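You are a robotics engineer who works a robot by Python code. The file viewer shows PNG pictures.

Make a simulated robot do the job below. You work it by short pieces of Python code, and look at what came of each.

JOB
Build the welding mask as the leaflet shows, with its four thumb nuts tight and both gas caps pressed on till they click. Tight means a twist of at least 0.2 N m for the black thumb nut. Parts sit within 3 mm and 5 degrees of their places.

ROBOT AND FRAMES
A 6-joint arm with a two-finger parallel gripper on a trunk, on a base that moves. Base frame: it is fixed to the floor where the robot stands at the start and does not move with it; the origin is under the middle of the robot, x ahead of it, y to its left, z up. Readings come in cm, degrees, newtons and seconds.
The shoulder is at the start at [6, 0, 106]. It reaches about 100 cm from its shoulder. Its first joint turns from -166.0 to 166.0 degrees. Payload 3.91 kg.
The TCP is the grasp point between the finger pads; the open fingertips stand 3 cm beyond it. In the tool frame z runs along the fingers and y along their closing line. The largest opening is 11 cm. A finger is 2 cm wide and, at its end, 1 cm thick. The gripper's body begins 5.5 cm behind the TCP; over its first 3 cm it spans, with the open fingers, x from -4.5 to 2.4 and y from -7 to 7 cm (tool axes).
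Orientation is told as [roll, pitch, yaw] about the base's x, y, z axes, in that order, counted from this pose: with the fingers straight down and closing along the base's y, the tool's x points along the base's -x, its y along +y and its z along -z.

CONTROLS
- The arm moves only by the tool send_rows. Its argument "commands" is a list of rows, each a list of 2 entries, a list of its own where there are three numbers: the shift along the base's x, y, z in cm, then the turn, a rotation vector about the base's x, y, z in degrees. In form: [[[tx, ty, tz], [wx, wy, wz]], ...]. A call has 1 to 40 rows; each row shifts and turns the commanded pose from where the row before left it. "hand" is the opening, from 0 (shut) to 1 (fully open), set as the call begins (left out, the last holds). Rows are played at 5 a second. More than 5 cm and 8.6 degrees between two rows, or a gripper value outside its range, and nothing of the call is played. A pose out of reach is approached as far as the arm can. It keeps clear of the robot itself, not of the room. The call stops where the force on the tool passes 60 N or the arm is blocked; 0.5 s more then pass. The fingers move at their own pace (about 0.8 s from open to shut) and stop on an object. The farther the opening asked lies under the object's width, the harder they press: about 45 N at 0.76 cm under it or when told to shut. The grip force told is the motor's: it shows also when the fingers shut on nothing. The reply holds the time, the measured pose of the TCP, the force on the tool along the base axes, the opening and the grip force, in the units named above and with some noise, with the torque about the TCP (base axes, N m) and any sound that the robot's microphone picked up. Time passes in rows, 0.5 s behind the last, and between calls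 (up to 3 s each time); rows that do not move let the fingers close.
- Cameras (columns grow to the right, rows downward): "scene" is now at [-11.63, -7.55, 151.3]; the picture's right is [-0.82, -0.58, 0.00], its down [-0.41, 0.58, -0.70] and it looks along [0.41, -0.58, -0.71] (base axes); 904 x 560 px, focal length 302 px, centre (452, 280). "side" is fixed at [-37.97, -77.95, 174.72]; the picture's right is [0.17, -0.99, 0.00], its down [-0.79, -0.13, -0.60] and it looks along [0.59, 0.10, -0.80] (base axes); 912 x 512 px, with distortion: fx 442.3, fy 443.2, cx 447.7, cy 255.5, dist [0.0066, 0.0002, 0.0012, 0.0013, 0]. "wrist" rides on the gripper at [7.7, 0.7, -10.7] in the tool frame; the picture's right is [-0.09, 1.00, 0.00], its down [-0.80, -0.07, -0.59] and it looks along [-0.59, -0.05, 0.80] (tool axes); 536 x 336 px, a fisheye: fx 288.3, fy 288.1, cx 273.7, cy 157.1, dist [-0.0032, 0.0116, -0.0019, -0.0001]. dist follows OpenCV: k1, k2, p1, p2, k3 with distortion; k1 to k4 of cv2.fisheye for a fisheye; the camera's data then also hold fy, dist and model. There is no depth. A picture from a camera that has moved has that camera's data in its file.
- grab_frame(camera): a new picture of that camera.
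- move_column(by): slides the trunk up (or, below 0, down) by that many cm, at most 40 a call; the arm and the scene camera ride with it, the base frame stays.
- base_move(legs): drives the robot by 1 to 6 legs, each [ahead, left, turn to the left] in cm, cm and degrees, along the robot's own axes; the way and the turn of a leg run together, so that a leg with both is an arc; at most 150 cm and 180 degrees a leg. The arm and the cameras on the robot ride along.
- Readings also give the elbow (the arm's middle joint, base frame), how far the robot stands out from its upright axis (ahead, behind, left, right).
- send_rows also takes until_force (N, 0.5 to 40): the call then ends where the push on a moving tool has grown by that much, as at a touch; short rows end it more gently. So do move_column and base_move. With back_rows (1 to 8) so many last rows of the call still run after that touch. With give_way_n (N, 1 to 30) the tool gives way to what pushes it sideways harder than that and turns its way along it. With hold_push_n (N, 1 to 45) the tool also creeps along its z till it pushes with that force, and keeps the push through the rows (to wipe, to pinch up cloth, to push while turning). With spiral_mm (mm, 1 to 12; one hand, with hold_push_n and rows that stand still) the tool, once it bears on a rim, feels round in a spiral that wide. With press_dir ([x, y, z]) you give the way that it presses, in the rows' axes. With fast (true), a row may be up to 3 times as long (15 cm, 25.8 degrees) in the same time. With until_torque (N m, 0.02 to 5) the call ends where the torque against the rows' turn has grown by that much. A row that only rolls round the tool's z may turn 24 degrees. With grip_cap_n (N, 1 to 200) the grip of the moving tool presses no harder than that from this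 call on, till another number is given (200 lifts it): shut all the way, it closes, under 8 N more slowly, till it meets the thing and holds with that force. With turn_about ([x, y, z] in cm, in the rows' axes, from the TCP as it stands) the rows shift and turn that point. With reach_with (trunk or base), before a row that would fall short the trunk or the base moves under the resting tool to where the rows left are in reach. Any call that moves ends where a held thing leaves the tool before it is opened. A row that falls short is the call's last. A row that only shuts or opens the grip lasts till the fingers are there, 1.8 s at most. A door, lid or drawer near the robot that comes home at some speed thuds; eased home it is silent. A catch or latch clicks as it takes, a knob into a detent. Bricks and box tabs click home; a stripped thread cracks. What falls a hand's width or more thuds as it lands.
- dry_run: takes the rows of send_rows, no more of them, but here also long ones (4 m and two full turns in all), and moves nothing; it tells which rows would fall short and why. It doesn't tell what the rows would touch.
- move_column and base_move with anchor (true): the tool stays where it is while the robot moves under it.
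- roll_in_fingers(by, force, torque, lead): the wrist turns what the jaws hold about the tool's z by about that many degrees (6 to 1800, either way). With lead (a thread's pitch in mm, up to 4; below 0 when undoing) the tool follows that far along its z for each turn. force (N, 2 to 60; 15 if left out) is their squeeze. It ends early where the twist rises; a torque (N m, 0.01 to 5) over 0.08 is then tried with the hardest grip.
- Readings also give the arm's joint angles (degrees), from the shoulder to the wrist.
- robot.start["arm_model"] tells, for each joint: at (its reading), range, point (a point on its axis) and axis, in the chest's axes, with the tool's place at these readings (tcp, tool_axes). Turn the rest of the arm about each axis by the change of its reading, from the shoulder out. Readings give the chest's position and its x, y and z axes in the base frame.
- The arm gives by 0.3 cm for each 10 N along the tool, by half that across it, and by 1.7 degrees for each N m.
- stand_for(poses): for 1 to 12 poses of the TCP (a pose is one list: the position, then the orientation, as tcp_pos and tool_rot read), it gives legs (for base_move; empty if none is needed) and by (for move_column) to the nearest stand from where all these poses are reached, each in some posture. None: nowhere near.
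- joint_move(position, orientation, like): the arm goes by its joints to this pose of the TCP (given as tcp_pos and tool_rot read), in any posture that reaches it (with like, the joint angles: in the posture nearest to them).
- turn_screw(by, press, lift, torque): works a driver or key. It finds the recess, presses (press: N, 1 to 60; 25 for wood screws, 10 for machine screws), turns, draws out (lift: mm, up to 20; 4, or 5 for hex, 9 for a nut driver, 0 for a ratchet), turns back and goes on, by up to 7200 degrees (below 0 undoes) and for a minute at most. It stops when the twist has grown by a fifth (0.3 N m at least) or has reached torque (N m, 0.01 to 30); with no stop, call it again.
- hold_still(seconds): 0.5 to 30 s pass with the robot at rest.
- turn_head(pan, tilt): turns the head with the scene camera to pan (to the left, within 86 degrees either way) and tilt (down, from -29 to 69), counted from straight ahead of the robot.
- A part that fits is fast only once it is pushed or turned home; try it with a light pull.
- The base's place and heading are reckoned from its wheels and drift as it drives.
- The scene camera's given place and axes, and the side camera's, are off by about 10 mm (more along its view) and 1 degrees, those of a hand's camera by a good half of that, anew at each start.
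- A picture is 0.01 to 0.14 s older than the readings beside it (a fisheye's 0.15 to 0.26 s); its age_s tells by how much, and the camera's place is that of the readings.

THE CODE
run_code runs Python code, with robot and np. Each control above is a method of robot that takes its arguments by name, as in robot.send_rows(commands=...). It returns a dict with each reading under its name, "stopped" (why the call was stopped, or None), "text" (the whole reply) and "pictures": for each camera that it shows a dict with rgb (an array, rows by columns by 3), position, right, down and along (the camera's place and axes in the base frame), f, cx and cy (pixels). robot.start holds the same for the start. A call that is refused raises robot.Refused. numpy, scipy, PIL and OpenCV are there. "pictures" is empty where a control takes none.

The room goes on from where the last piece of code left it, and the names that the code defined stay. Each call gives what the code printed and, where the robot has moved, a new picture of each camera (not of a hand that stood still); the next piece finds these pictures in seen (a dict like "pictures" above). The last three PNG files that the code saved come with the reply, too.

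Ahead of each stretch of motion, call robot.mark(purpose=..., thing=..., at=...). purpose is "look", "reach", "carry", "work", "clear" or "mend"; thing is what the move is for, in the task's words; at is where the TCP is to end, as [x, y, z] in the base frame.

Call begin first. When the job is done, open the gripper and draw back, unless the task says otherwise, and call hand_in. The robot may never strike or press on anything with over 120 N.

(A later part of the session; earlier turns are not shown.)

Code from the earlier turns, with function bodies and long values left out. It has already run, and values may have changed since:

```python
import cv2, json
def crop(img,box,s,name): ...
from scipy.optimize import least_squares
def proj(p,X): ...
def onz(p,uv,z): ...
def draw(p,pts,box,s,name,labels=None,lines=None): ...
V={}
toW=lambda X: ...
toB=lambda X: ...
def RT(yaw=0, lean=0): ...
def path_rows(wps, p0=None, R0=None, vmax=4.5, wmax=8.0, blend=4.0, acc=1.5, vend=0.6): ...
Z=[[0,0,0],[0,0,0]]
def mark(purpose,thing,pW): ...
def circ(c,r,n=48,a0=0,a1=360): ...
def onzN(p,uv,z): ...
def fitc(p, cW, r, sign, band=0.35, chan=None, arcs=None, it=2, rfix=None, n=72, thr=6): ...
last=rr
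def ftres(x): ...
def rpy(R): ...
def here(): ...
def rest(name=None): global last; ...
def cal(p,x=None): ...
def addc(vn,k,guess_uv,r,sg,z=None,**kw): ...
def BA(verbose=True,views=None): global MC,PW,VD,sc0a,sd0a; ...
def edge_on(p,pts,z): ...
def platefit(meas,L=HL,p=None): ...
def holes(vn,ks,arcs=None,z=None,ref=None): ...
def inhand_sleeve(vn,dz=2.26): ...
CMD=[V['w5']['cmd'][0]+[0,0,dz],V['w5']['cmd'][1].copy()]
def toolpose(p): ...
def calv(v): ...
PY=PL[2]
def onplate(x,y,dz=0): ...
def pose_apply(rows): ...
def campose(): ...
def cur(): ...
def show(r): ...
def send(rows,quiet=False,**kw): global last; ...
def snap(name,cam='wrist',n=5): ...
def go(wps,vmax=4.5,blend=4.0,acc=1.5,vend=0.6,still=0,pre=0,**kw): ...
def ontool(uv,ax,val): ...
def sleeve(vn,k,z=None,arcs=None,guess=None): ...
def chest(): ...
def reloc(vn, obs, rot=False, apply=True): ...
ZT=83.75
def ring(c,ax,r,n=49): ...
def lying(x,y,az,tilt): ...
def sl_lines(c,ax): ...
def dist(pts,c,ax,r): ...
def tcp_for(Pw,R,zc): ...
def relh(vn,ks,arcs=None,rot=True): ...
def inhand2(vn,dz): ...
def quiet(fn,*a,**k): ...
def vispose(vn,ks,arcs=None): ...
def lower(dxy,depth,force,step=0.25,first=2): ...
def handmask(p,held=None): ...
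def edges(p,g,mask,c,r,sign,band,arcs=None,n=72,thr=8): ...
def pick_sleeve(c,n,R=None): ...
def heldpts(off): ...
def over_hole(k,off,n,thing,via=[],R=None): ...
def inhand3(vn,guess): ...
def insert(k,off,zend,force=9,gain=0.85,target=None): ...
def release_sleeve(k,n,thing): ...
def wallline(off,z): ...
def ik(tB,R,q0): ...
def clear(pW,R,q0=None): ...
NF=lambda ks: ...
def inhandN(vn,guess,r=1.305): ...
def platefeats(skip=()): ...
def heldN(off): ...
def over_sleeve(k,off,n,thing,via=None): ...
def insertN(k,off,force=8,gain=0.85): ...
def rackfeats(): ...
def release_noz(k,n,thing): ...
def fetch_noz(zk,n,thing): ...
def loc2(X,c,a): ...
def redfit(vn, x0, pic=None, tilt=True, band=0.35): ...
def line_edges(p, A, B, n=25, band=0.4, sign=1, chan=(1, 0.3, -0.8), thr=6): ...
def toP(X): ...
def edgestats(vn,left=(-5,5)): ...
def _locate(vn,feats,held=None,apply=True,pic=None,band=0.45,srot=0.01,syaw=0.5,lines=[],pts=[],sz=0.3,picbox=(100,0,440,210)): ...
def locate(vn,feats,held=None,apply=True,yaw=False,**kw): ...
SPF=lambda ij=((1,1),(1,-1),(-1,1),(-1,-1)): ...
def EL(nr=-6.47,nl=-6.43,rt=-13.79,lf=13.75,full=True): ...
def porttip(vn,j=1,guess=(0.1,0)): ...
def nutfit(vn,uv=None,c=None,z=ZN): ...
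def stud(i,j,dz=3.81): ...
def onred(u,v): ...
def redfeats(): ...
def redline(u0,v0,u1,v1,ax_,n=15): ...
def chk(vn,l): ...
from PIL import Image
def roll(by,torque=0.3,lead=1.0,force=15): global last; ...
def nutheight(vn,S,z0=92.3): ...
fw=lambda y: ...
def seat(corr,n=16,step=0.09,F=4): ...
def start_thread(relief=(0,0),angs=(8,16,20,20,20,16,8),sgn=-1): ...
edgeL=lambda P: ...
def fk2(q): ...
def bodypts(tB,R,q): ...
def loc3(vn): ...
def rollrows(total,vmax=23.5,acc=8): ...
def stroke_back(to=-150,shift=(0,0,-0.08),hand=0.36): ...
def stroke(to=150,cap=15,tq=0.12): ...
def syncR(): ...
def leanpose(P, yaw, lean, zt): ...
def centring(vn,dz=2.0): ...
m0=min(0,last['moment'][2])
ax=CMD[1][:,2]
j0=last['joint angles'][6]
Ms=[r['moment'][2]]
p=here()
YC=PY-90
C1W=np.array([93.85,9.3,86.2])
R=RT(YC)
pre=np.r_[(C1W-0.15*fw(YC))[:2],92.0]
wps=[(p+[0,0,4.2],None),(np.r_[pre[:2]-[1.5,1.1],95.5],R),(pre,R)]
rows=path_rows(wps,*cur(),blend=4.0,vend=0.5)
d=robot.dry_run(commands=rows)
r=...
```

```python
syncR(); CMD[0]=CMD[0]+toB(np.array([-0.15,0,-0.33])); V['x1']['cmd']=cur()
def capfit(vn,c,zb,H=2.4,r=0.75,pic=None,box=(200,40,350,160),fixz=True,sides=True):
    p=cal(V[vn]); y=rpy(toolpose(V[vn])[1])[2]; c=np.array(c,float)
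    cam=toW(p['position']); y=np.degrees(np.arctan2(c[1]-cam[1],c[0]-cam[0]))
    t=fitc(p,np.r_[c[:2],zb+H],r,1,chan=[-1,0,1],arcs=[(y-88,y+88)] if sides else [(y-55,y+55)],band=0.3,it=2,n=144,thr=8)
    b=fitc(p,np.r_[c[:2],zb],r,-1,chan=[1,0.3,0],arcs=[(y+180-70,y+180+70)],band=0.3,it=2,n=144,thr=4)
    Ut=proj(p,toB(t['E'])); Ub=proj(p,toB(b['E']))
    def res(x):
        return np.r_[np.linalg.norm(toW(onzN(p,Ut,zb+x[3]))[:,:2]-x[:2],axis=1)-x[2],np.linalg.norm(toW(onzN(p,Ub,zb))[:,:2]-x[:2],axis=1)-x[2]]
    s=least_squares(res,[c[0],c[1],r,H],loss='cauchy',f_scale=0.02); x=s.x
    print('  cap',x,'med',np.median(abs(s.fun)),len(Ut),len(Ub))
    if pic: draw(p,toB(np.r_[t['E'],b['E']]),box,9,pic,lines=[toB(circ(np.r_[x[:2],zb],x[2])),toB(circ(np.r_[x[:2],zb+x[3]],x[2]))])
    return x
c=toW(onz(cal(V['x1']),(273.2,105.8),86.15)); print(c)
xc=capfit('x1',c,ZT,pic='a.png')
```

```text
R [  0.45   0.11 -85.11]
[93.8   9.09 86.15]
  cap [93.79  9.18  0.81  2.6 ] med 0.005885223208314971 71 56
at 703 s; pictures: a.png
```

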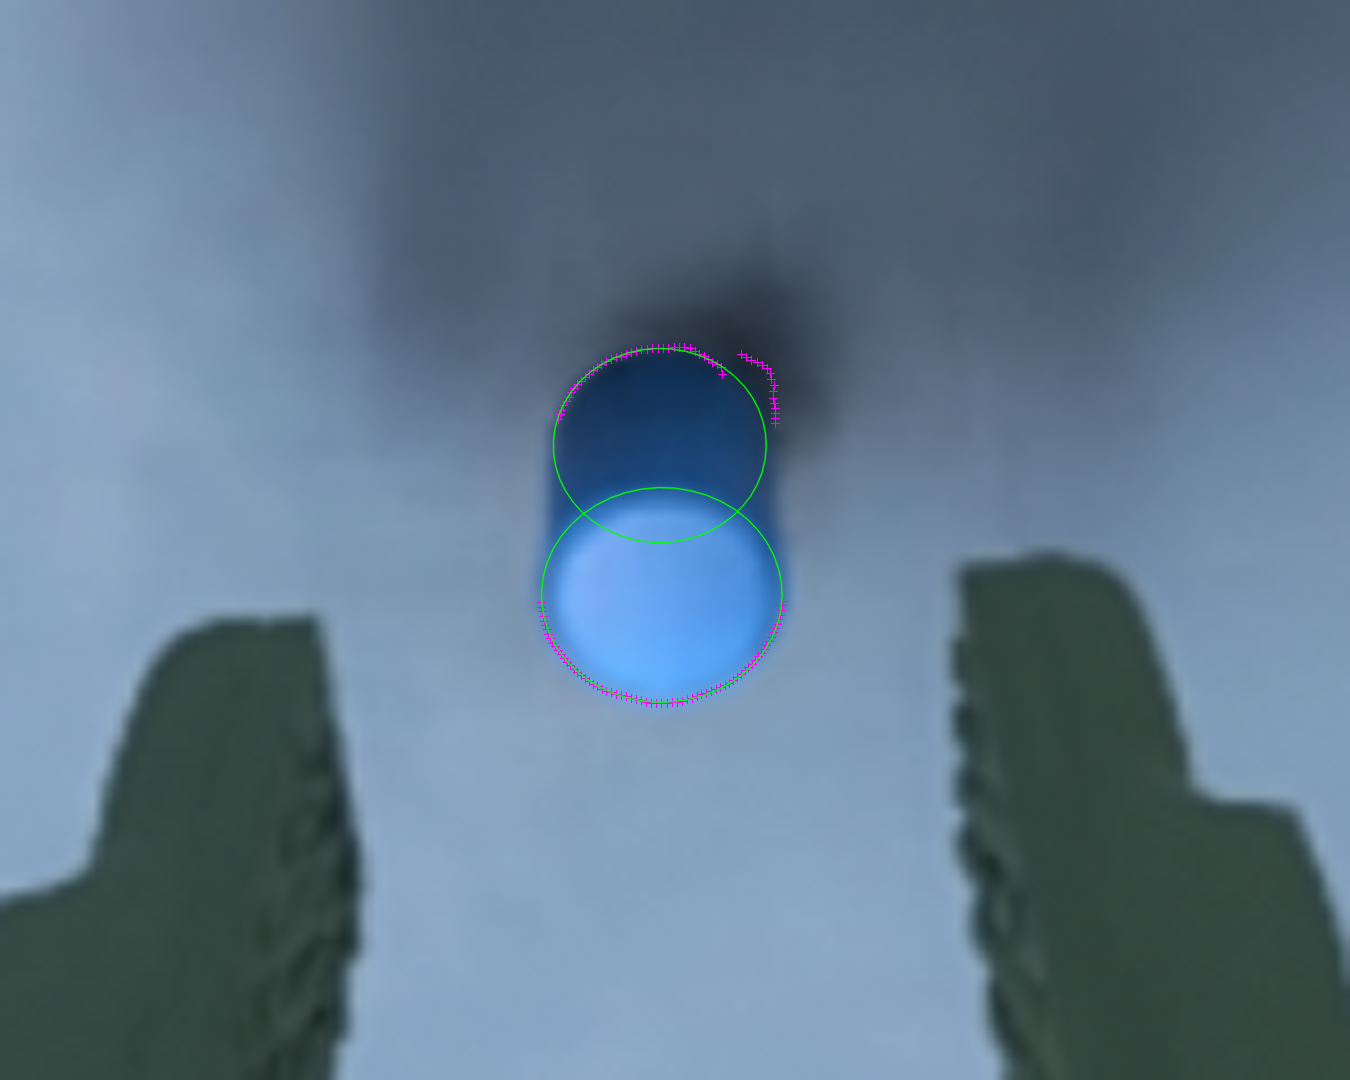

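```python
g=np.r_[xc[:2]+[0.01,0]-0.16*fw(YC)[:2],87.9]
mark('reach','gas cap 1',g)
go([(g+[0,0,2.4],RT(YC)),(g,None)],vmax=1.5,acc=0.8,vend=0.4,still=1,blend=0.8,hand=0.27)
r=send([Z]*2,hand=0,grip_cap_n=35)
rest('x2'); show(last); print(last['tool_rot'],rpy(campose()[1]))
xc2=capfit('x2',xc[:2],ZT,H=2.6,r=0.8,pic='a.png',box=(200,70,350,190),sides=False)
print(xc2[:2]-here()[:2])
```

```text
t 704.4 cmd [93.78  9.34 87.9 ] [  0.     0.   -84.62] cam-cmd [-0.19  0.21  0.11] read-cmd [-0.07  0.14  0.15] F [-0.34 -0.12 -0.8 ] M [-0.04  0.02 -0.02] gap 3.01 grip 0.0 q [-18.9, 68.8, 0.0, 42.2, -0.1, 68.8, 102.9] trunk 6.5 []
t 706.0 cmd [93.78  9.34 87.9 ] [  0.     0.   -84.62] cam-cmd [-0.07  0.14  0.17] read-cmd [-0.18  0.02  0.14] F [ 0.64  0.53 -0.5 ] M [-0.03 -0.03 -0.03] gap 1.57 grip 34.6 q [-18.8, 68.9, 0.0, 41.9, 0.1, 69.2, 102.8] trunk 6.5 ['mean force: [0.0, 0.12, -0.03]']
t 706.5 cmd [93.78  9.34 87.9 ] [  0.     0.   -84.62] cam-cmd [-0.09  0.13  0.16] read-cmd [-0.2  -0.    0.13] F [ 0.04 -0.28 -0.6 ] M [0.   0.   0.03] gap 1.57 grip 35.0 q [-18.8, 68.9, 0.0, 41.9, 0.0, 69.1, 102.8] trunk 6.5 ['mean force: [-0.42, -0.09, 0.03]']
[-0.1, 0.0, -138.2] [ -0.05   0.01 -84.67]
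  cap [93.75  9.21  0.96  2.56] med 0.02325889899034872 44 56
[-0.03 -0.14]
at 707 s; pictures: scene, wrist, side, a.png
```

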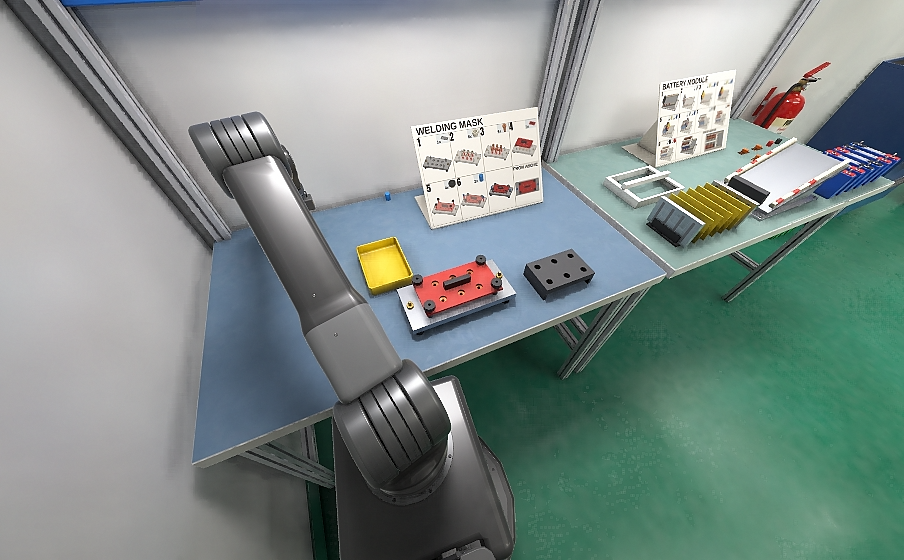

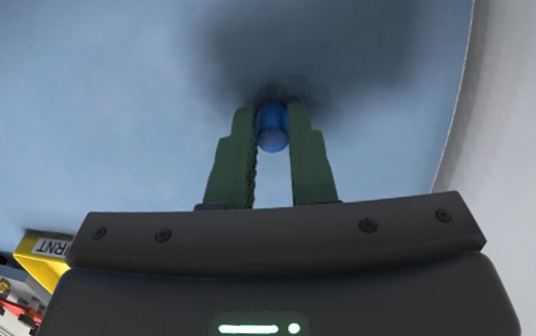

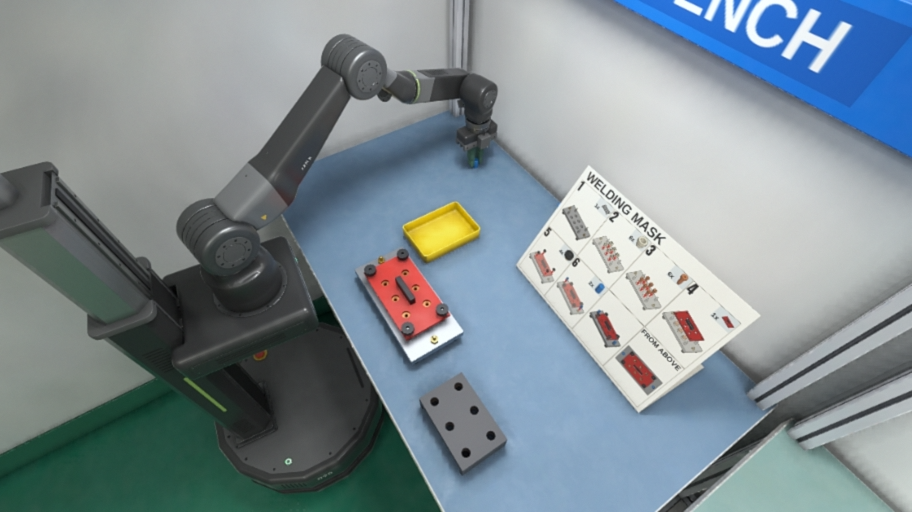

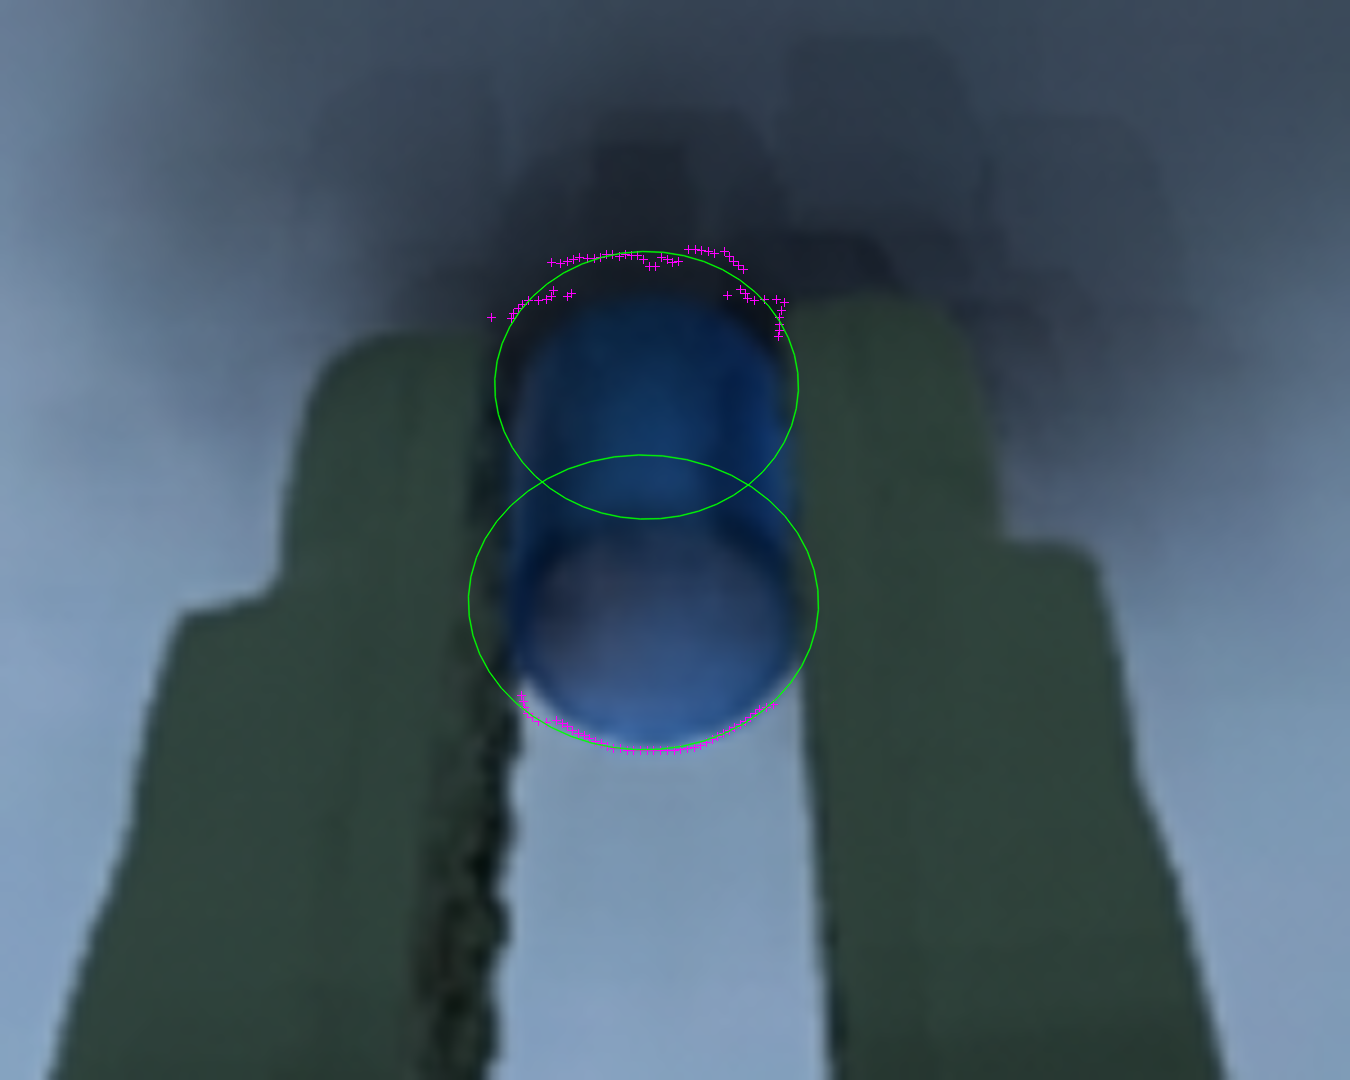

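```python
p=cal(V['x2']); y=YC
a=toW(onz(p,(271.8,102.1),ZT))+0.8*fw(y); b=toW(onz(p,(272.0,152.4),ZT+2.6))-0.8*fw(y); print(a-here(),b-here())
offc=np.r_[((a+b)/2-here())[:2],ZT-here()[2]]   # cap bottom centre from TCP
PT=onplate(0.05,12.33,1.89); h=PT-offc+[0,0,1.6]; pp=here(); print(offc,PT,h)
mark('carry','gas cap 1',PT-offc-[0,0,1.3])
wps=[(np.r_[pp[:2]+[-1.5,-0.8],94.0],None),(np.r_[h[:2]+[1.2,1.2],97.2],None),(h,None)]
rows=path_rows(wps,*cur(),blend=4.0,vend=0.4,acc=1.2)
print(np.round(toW(cur()[0]+np.cumsum([r[0] for r in rows],0)),1)); d=robot.dry_run(commands=rows); print(d['text'])
```

```text
[ 0.06 -0.26 -4.15] [-0.05 -0.24 -1.55]
[ 0.01 -0.25 -4.15] [ 54.78 -13.92  89.5 ] [ 54.77 -13.67  95.25]
[[ 93.5   9.2  89. ]
 [ 93.    8.9  91.2]
 [ 91.1   7.8  93.8]
 [ 87.4   5.7  94.4]
 [ 83.6   3.5  94.8]
 [ 79.9   1.4  95.1]
 [ 76.2  -0.8  95.4]
 [ 72.4  -2.9  95.7]
 [ 68.7  -5.1  96.1]
 [ 64.9  -7.3  96.4]
 [ 61.2  -9.4  96.7]
 [ 57.9 -11.4  97. ]
 [ 55.7 -12.8  96.7]
 [ 54.9 -13.5  95.5]
 [ 54.8 -13.7  95.2]]
every row is in reach
at 707 s; pictures: scene, wrist, side
```

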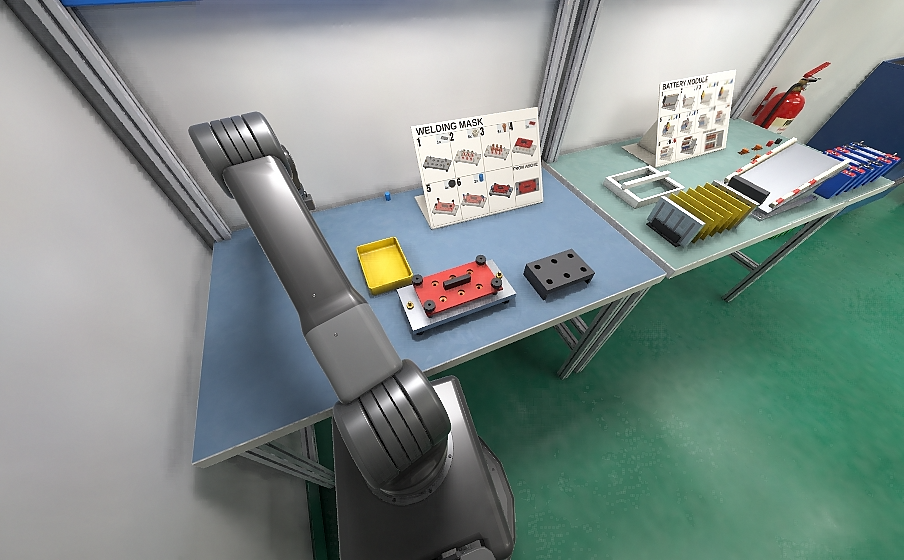

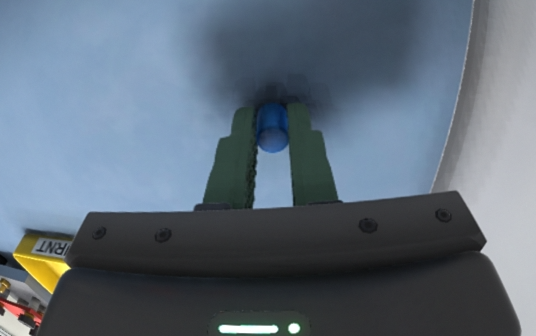

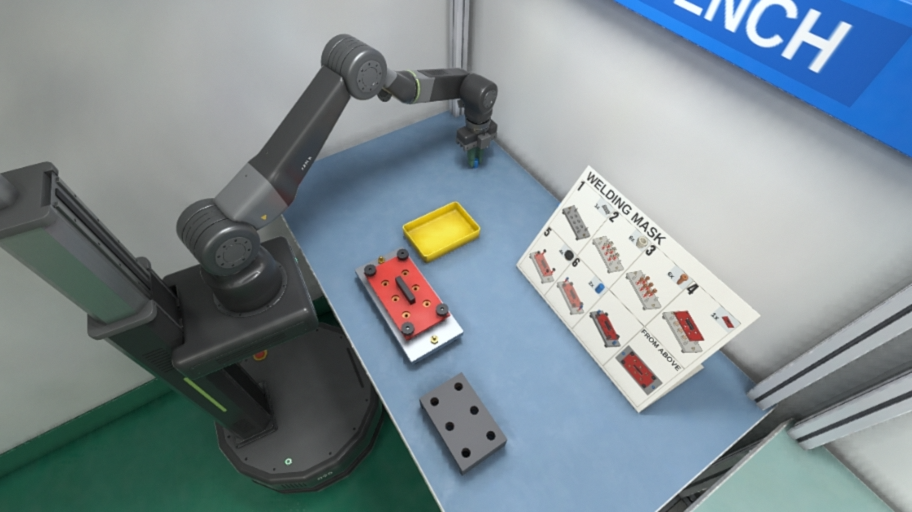

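```python
r=send(rows+[Z,Z]); rest('x3'); print(last['tool_rot'],rpy(campose()[1]))
draw(cal(V['x3']),toB(np.array([PT,onplate(0.05,12.33,0),stud(-1,1,4.43),stud(1,1,4.43),onplate(-6.43,13.755),onplate(6.45,13.755),here()+offc])),(130,20,420,210),5,'a.png',lines=[toB(circ(here()+offc,0.8)),toB(circ(here()+offc+[0,0,2.6],0.8))])
```

```text
t 710.8 cmd [ 54.77 -13.67  95.25] [  0.     0.   -84.62] cam-cmd [-0.14  0.16  0.32] read-cmd [-0.14  0.1   0.14] F [ 0.4 -0.3  0.5] M [-0.01 -0.05 -0.02] gap 1.57 grip 34.8 q [0.8, 22.7, 0.0, 119.8, 0.1, 37.6, 83.2] trunk 6.5 ['mean force: [0.15, 0.2, 0.05]']
[-0.1, 0.1, -138.2] [ -0.02   0.07 -84.73]
at 711 s; pictures: scene, wrist, side, a.png
```

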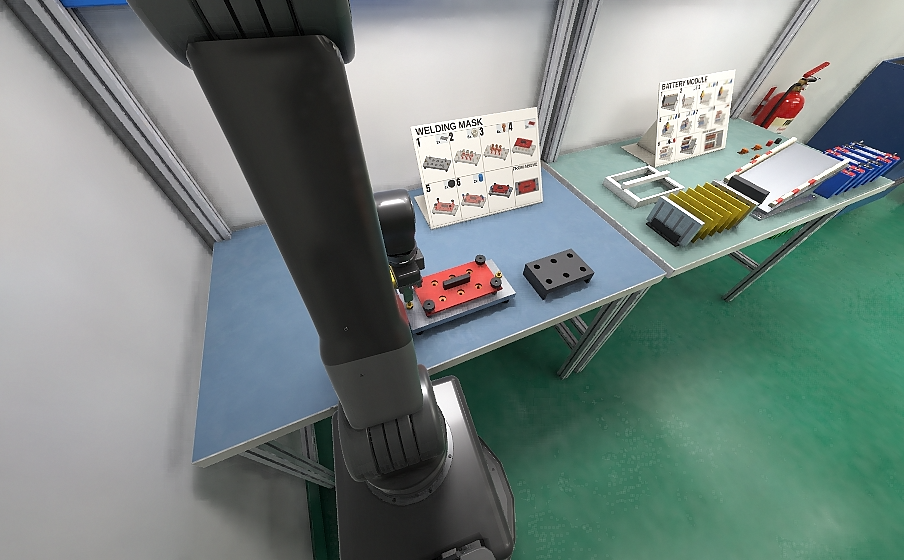

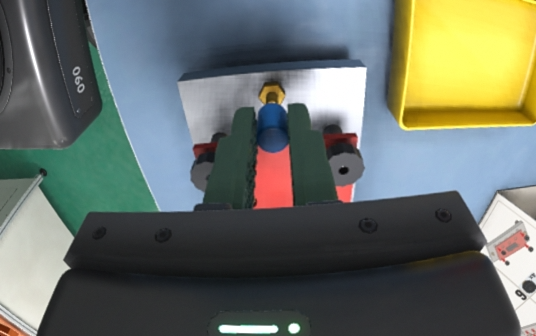

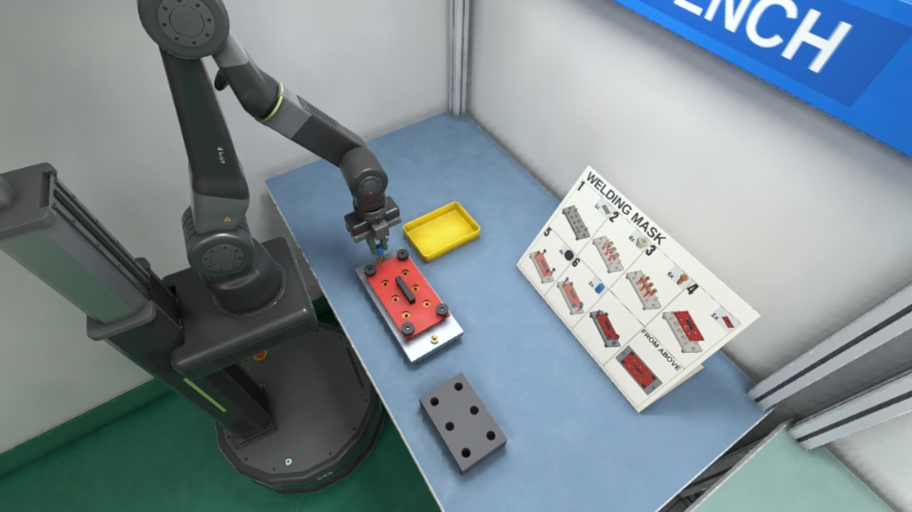

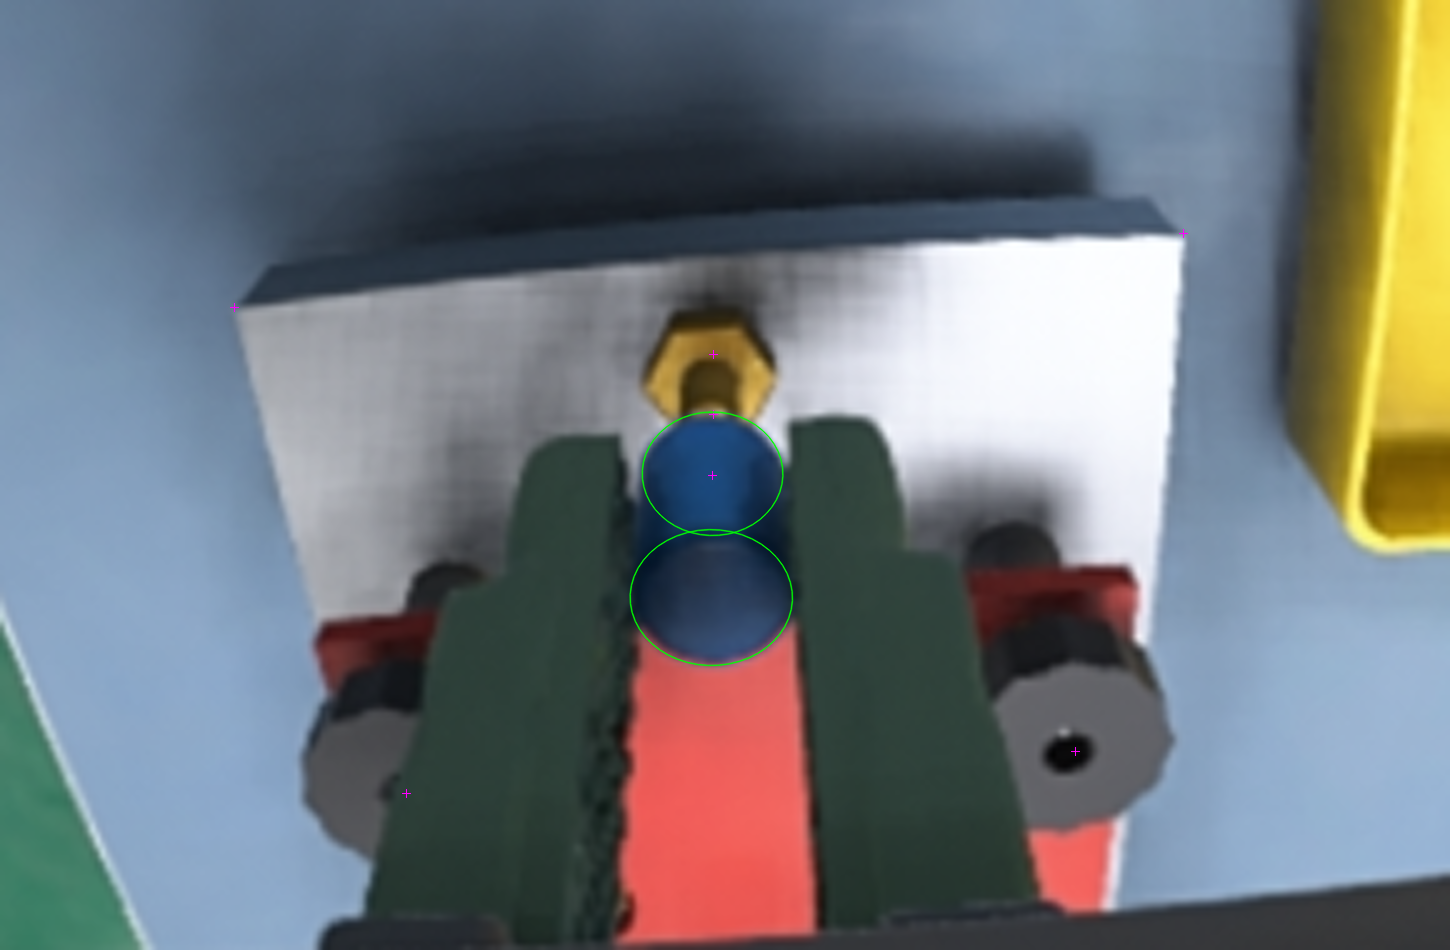

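```python
G=(0.33,0.33,0.33)
LH=[((-6,13.755,0),(6,13.755,0),1,G,0.3,24),((-6.43,9,0),(-6.43,13.4,0),0,(1,0.3,-0.8),0.3,12),((6.45,9,0),(6.45,13.4,0),0,(1,0.3,-0.8),0.3,12)]
x=locate('x3',[],lines=LH,pic='a.png',picbox=(130,20,420,210),apply=True,pts=[(stud(1,1,4.43),np.array([130+1068/5-0.4,20+752/5-0.4]),0.7)])
print(here())
for vn,uv in (('w3',None),('w6',None),('v3',None),('v4',None),('w7',None)):
    p=cal(V[vn]); f=fitc(p,PT,0.24,1,band=0.15,it=3,thr=5,chan=[1,1,0])
    if f: print(vn,toP(f['c']),f['r'],f['rms'],f['n'])
Image.fromarray(np.hstack([cv2.resize(V[k]['rgb'][int(v)-25:int(v)+25,int(u)-25:int(u)+25] if v>25 else V[k]['rgb'][0:50,int(u)-25:int(u)+25],None,fx=8,fy=8,interpolation=cv2.INTER_CUBIC) for k in ('w6','v3','v4','w7') for u,v in [proj(cal(V[k]),toB(PT))[0]]])).save('b.png')
```

```text
locate [ 0.1  -0.22 -0.25] [-0.    0.    0.42] n [3, 0, 12] med 0.008
[ 54.87 -13.89  95.  ]
w3 [[-0.02 12.22  1.89]] 0.24148958108045884 0.0049660325369015185 72
w6 [[-0.04 12.22  1.89]] 0.2344821760674229 0.00757577161496123 71
v3 [[-0.04 12.19  1.89]] 0.21170012922034306 0.008365055331546536 72
v4 [[-0.03 12.21  1.89]] 0.23476162893097802 0.004559271726913117 72
w7 [[-0.06 12.33  1.89]] 0.3712130165968394 0.008570414454452502 58
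at 711 s; pictures: a.png, b.png
```

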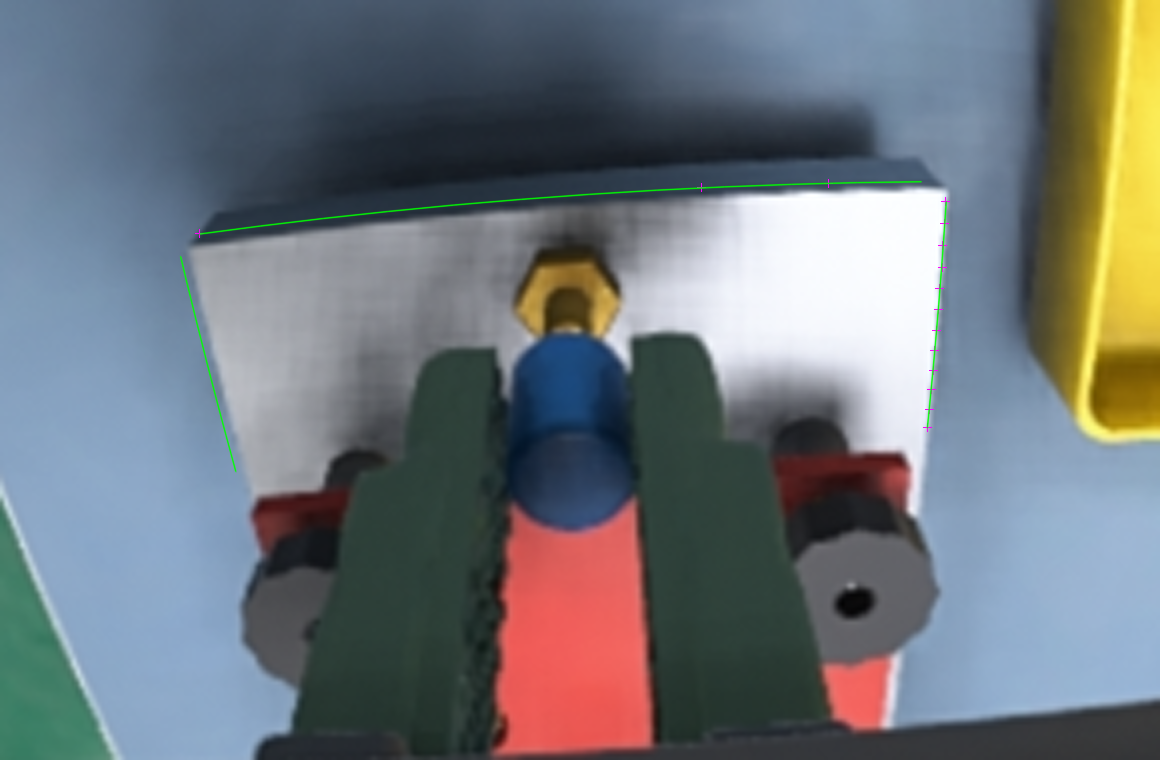

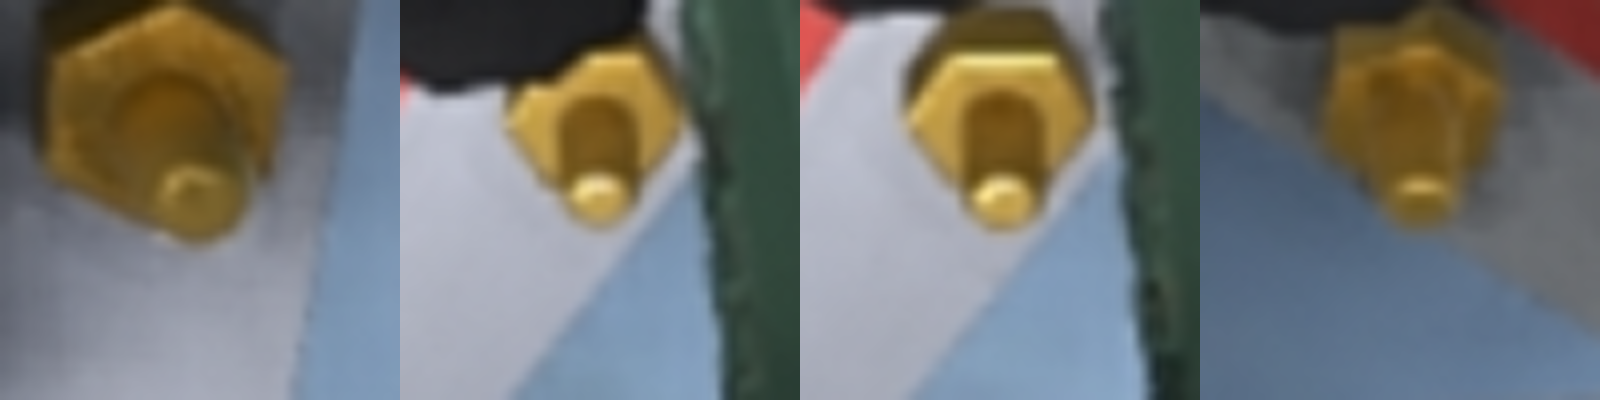

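```python
V['x3']['cmd']=(toB(np.array([54.77,-13.67,95.25])),RT(YC)); CMD[0],CMD[1]=V['x3']['cmd'][0].copy(),RT(YC)
LH=[((6,13.755,0),(-6,13.755,0),1,G,0.3,24),((-6.43,13.4,0),(-6.43,9,0),0,(1,0.3,-0.8),0.3,12),((6.45,9,0),(6.45,13.4,0),0,(1,0.3,-0.8),0.3,12)]
x=locate('x3',[],lines=LH,pic='a.png',picbox=(130,20,420,210),apply=True,pts=[(stud(1,1,4.43),np.array([130+1068/5-0.4,20+752/5-0.4]),1.0)])
print(here())
def hexpts(c,dz,R=0.92,a0=0): return np.array([onplate(c[0]+R*np.cos(np.radians(a0+60*k)),c[1]+R*np.sin(np.radians(a0+60*k)),dz) for k in range(7)])
def portov(vn,c,name,half=28,s=14,hz=0.55):
    p=cal(V[vn]); u,v=proj(p,toB(onplate(*c,1.0)))[0]; u=int(u); v=max(int(v),half)
    draw(p,None,(u-half,v-half,u+half,v+half),s,name,lines=[toB(hexpts(c,hz)),toB(hexpts(c,0)),toB(circ(onplate(*c,hz),0.37)),toB(circ(onplate(*c,1.89),0.24))])
    return np.array(Image.open(name))
Image.fromarray(np.hstack([portov(k,(0.0,12.25),'t.png',s=9) for k in ('x3','v4','w6')])).save('b.png')
```

```text
locate [ 0.    0.03 -0.01] [-0.    0.    0.05] n [24, 12, 12] med 0.005
[ 54.77 -13.64  95.24]
at 711 s; pictures: a.png, t.png, b.png
```

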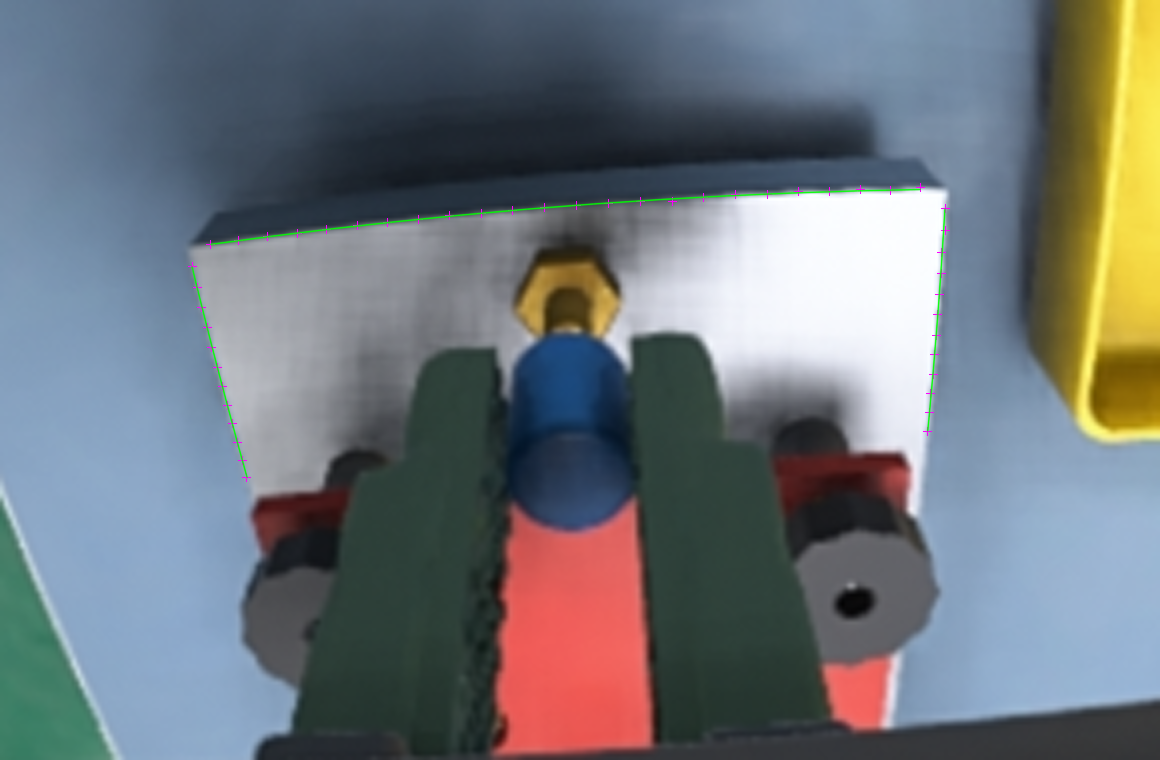

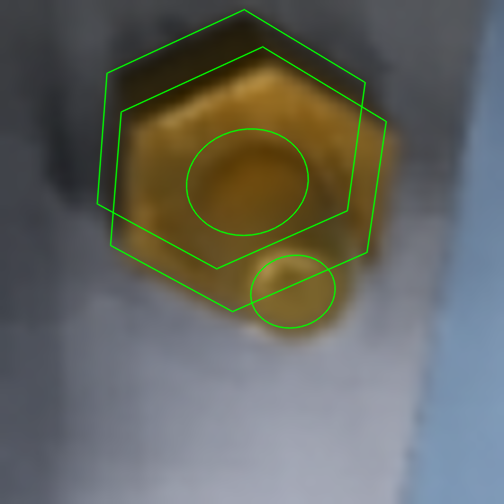

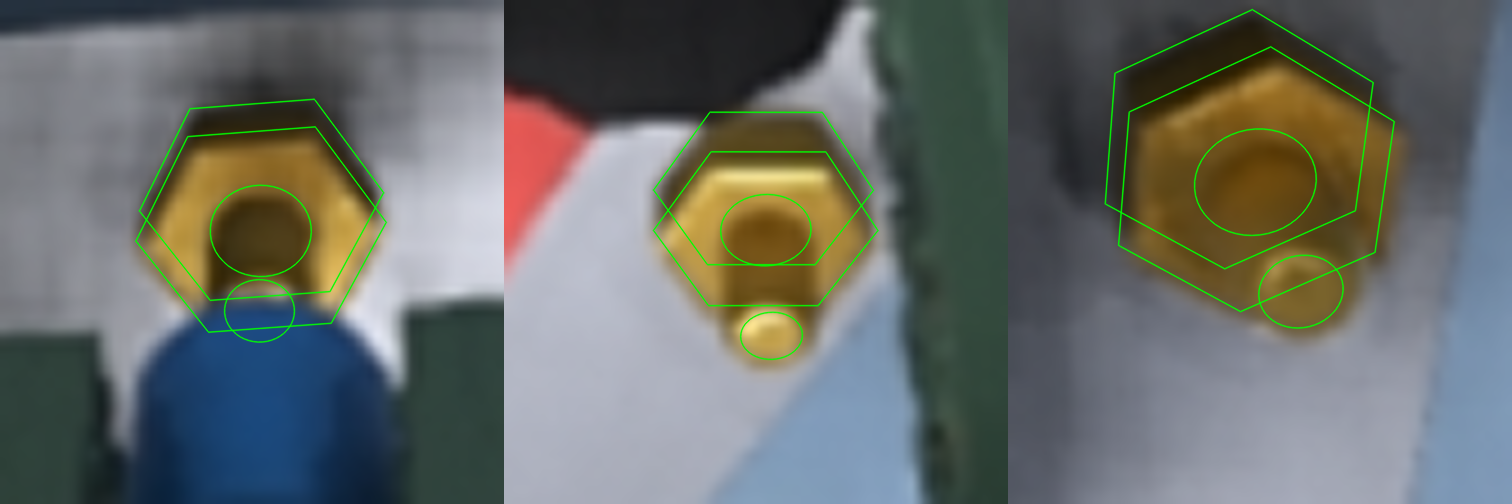

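```python
p=cal(V['x3']); y=YC
b=fitc(p,here()+offc,0.8,1,chan=[-1,0,1],arcs=[(y+180-75,y+180-25),(y+180+25,y+180+75)],band=0.2,rfix=0.8,it=2,n=144)
t=fitc(p,here()+offc+[0,0,2.6],0.8,1,chan=[-1,0,1],arcs=[(y-45,y+45)],band=0.2,rfix=0.8,it=2,n=144)
print(b['c']-here(),t['c']-here(),offc)
offc[:2]=(b['c']-here())[:2]
PT=onplate(0,12.25,1.89); corr=PT-(here()+offc); print(corr)
rows=[[toB(np.r_[corr[:2]*0.9,-0.4]).tolist(),[0,0,0]],[[0,0,-0.45],[0,0,0]],[[0,0,-0.3],[0,0,0]],[[0,0,-0.2],[0,0,0]]]+[[[0,0,-0.1],[0,0,0]]]*16
r=send(rows,until_force=5)
rest('x4'); show(last)
x=locate('x4',[],lines=LH,apply=True); print(here(),'cap bottom',toP(here()+offc))
crop(V['x4']['rgb'],(220,60,330,170),9,'a.png')
```

```text
[ 0.   -0.31 -4.15] [ 0.03 -0.24 -1.55] [ 0.01 -0.25 -4.15]
[-0.04 -0.06 -1.6 ]
t 715.6 cmd [ 54.74 -13.69  92.78] [  0.     0.   -84.62] cam-cmd [-0.12 -0.01  0.25] read-cmd [-0.17  0.09  0.17] F [-1.05 -1.09  1.6 ] M [-0.05  0.04  0.02] gap 1.57 grip 34.6 q [0.8, 27.1, 0.0, 120.8, 0.0, 32.3, 83.3] trunk 6.5 ["stopped in row 19: the force on the tool changed by as much as was asked; the commanded pose now lies on the row's line, as far along as the tool got"]
t 716.1 cmd [ 54.74 -13.69  92.78] [  0.     0.   -84.62] cam-cmd [-0.1   0.01  0.25] read-cmd [-0.16  0.1   0.17] F [-2.34 -3.    2.3 ] M [-0.08  0.06  0.02] gap 1.57 grip 34.4 q [0.6, 27.1, 0.0, 120.8, -0.1, 32.3, 83.5] trunk 6.5 ['mean force: [-2.69, 0.66, 1.17]']
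  locate [ 0.04  0.07 -0.08] [ 0.   -0.    0.07] n [24, 12, 12] med 0.005
[ 54.77 -13.62  92.71] cap bottom [[ 0.05 12.32  0.95]]
at 716 s; pictures: scene, wrist, side, a.png
```

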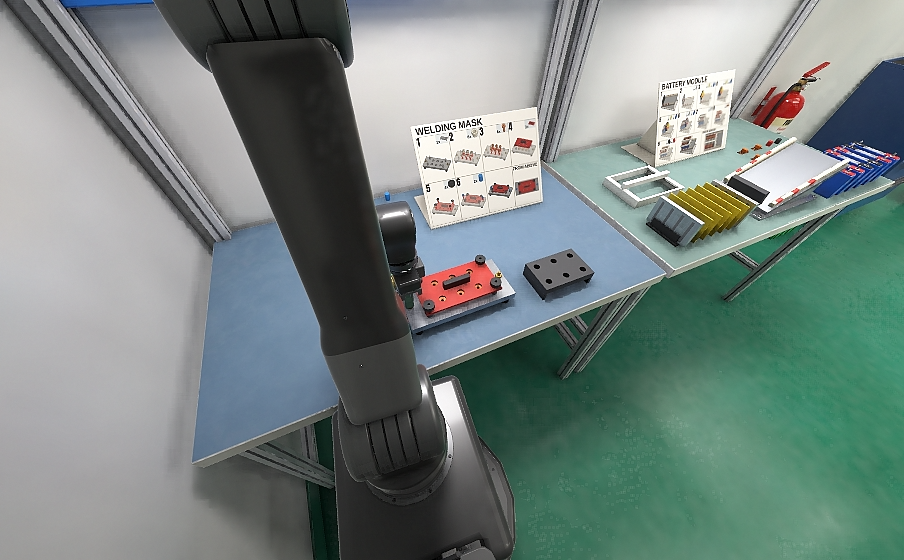

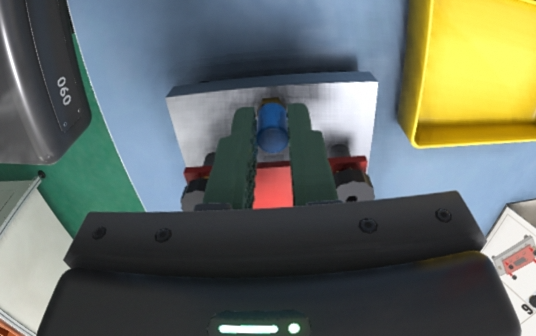

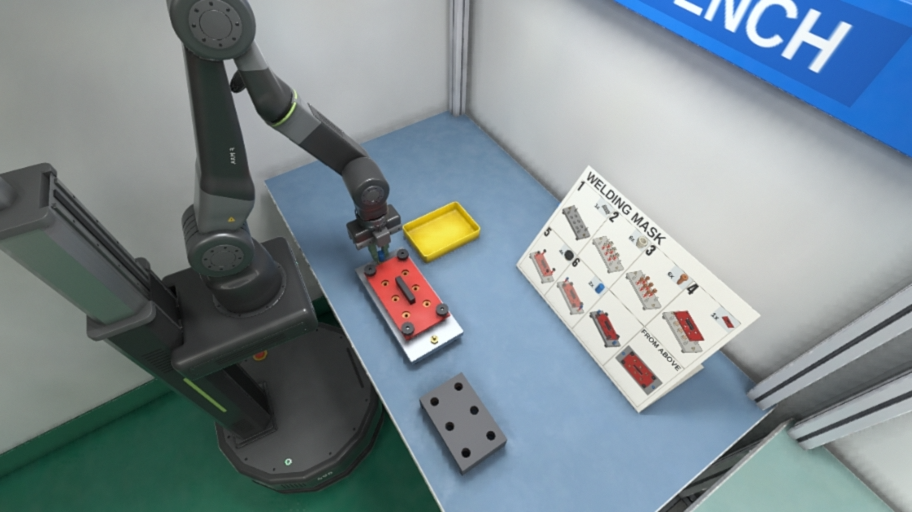

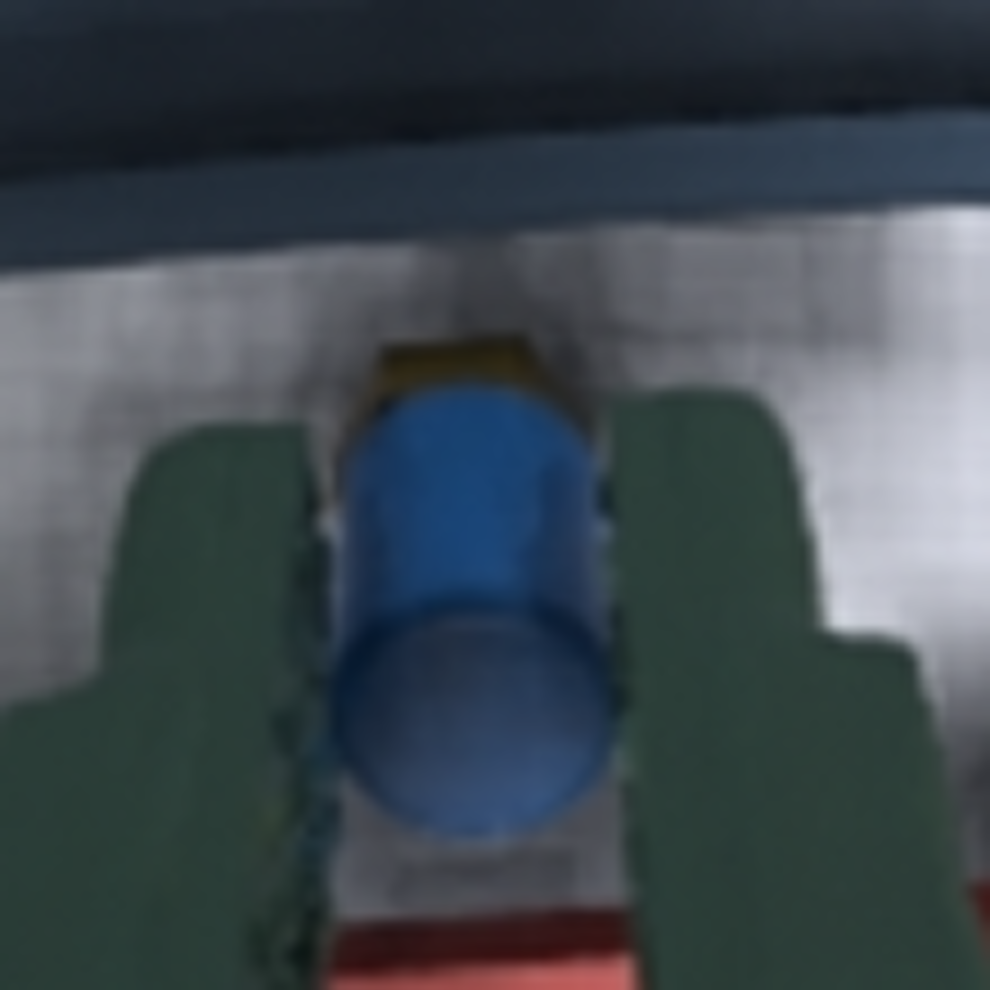

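```python
mark('work','gas cap 1',here()-[0,0,0.25])
z0=(campose()[0][2]+last['tcp_pos'][2])/2
rows=[[toB(np.array([-0.03,-0.03,-0.08])).tolist(),[0,0,0]]]+[[[0,0,-0.08],[0,0,0]]]*15
r=send(rows,until_force=24)
print(r['text']); print('dz',(campose()[0][2]+last['tcp_pos'][2])/2-z0)
snap('x5'); crop(V['x5']['rgb'],(220,60,330,170),9,'a.png')
```

```text
t 719.7 cmd [ 54.74 -13.65  91.43] [  0.     0.   -84.62] cam-cmd [-0.2   0.15  0.89] read-cmd [-0.11  0.07  0.86] F [-4.83 -1.16 20.4 ] M [-0.1   0.11 -0.02] gap 1.59 grip 34.1 q [0.5, 28.2, 0.0, 121.0, -0.3, 30.9, 83.7] trunk 6.5 ['heard: snap']
time: 719.7
tcp_pos: [21.49, -52.03, 92.29]
tool_rot: [-0.2, -0.1, -138.1]
ft_force: [-3.8, 3.2, 20.4]
moment: [0.03, 0.15, -0.02]
finger_gap: 1.59
grip_force: 34.1
joint angles: [0.5, 28.2, 0.0, 121.0, -0.3, 30.9, 83.7]
elbow: [18.7, -36.64, 146.38]
joints allow a turn about the tool's z of: [90.0, -250.0]
trunk travel left (down, up): [-47.5, 6.5]
robot x, y, heading: [5.91, -18.97, -54.3]
stands out: [41.7, 28.0, 28.0, 28.0]
chest position: [6.01, -18.98, 105.99]
chest axes: [[0.5855, -0.8107, 0.0007], [0.8107, 0.5855, 0.0001], [-0.0005, 0.0005, 1.0]]
head pan, tilt: [-18.1, 50.0]
heard: snap
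dz -0.6918077106773097
at 720 s; pictures: scene, wrist, side, a.png
```

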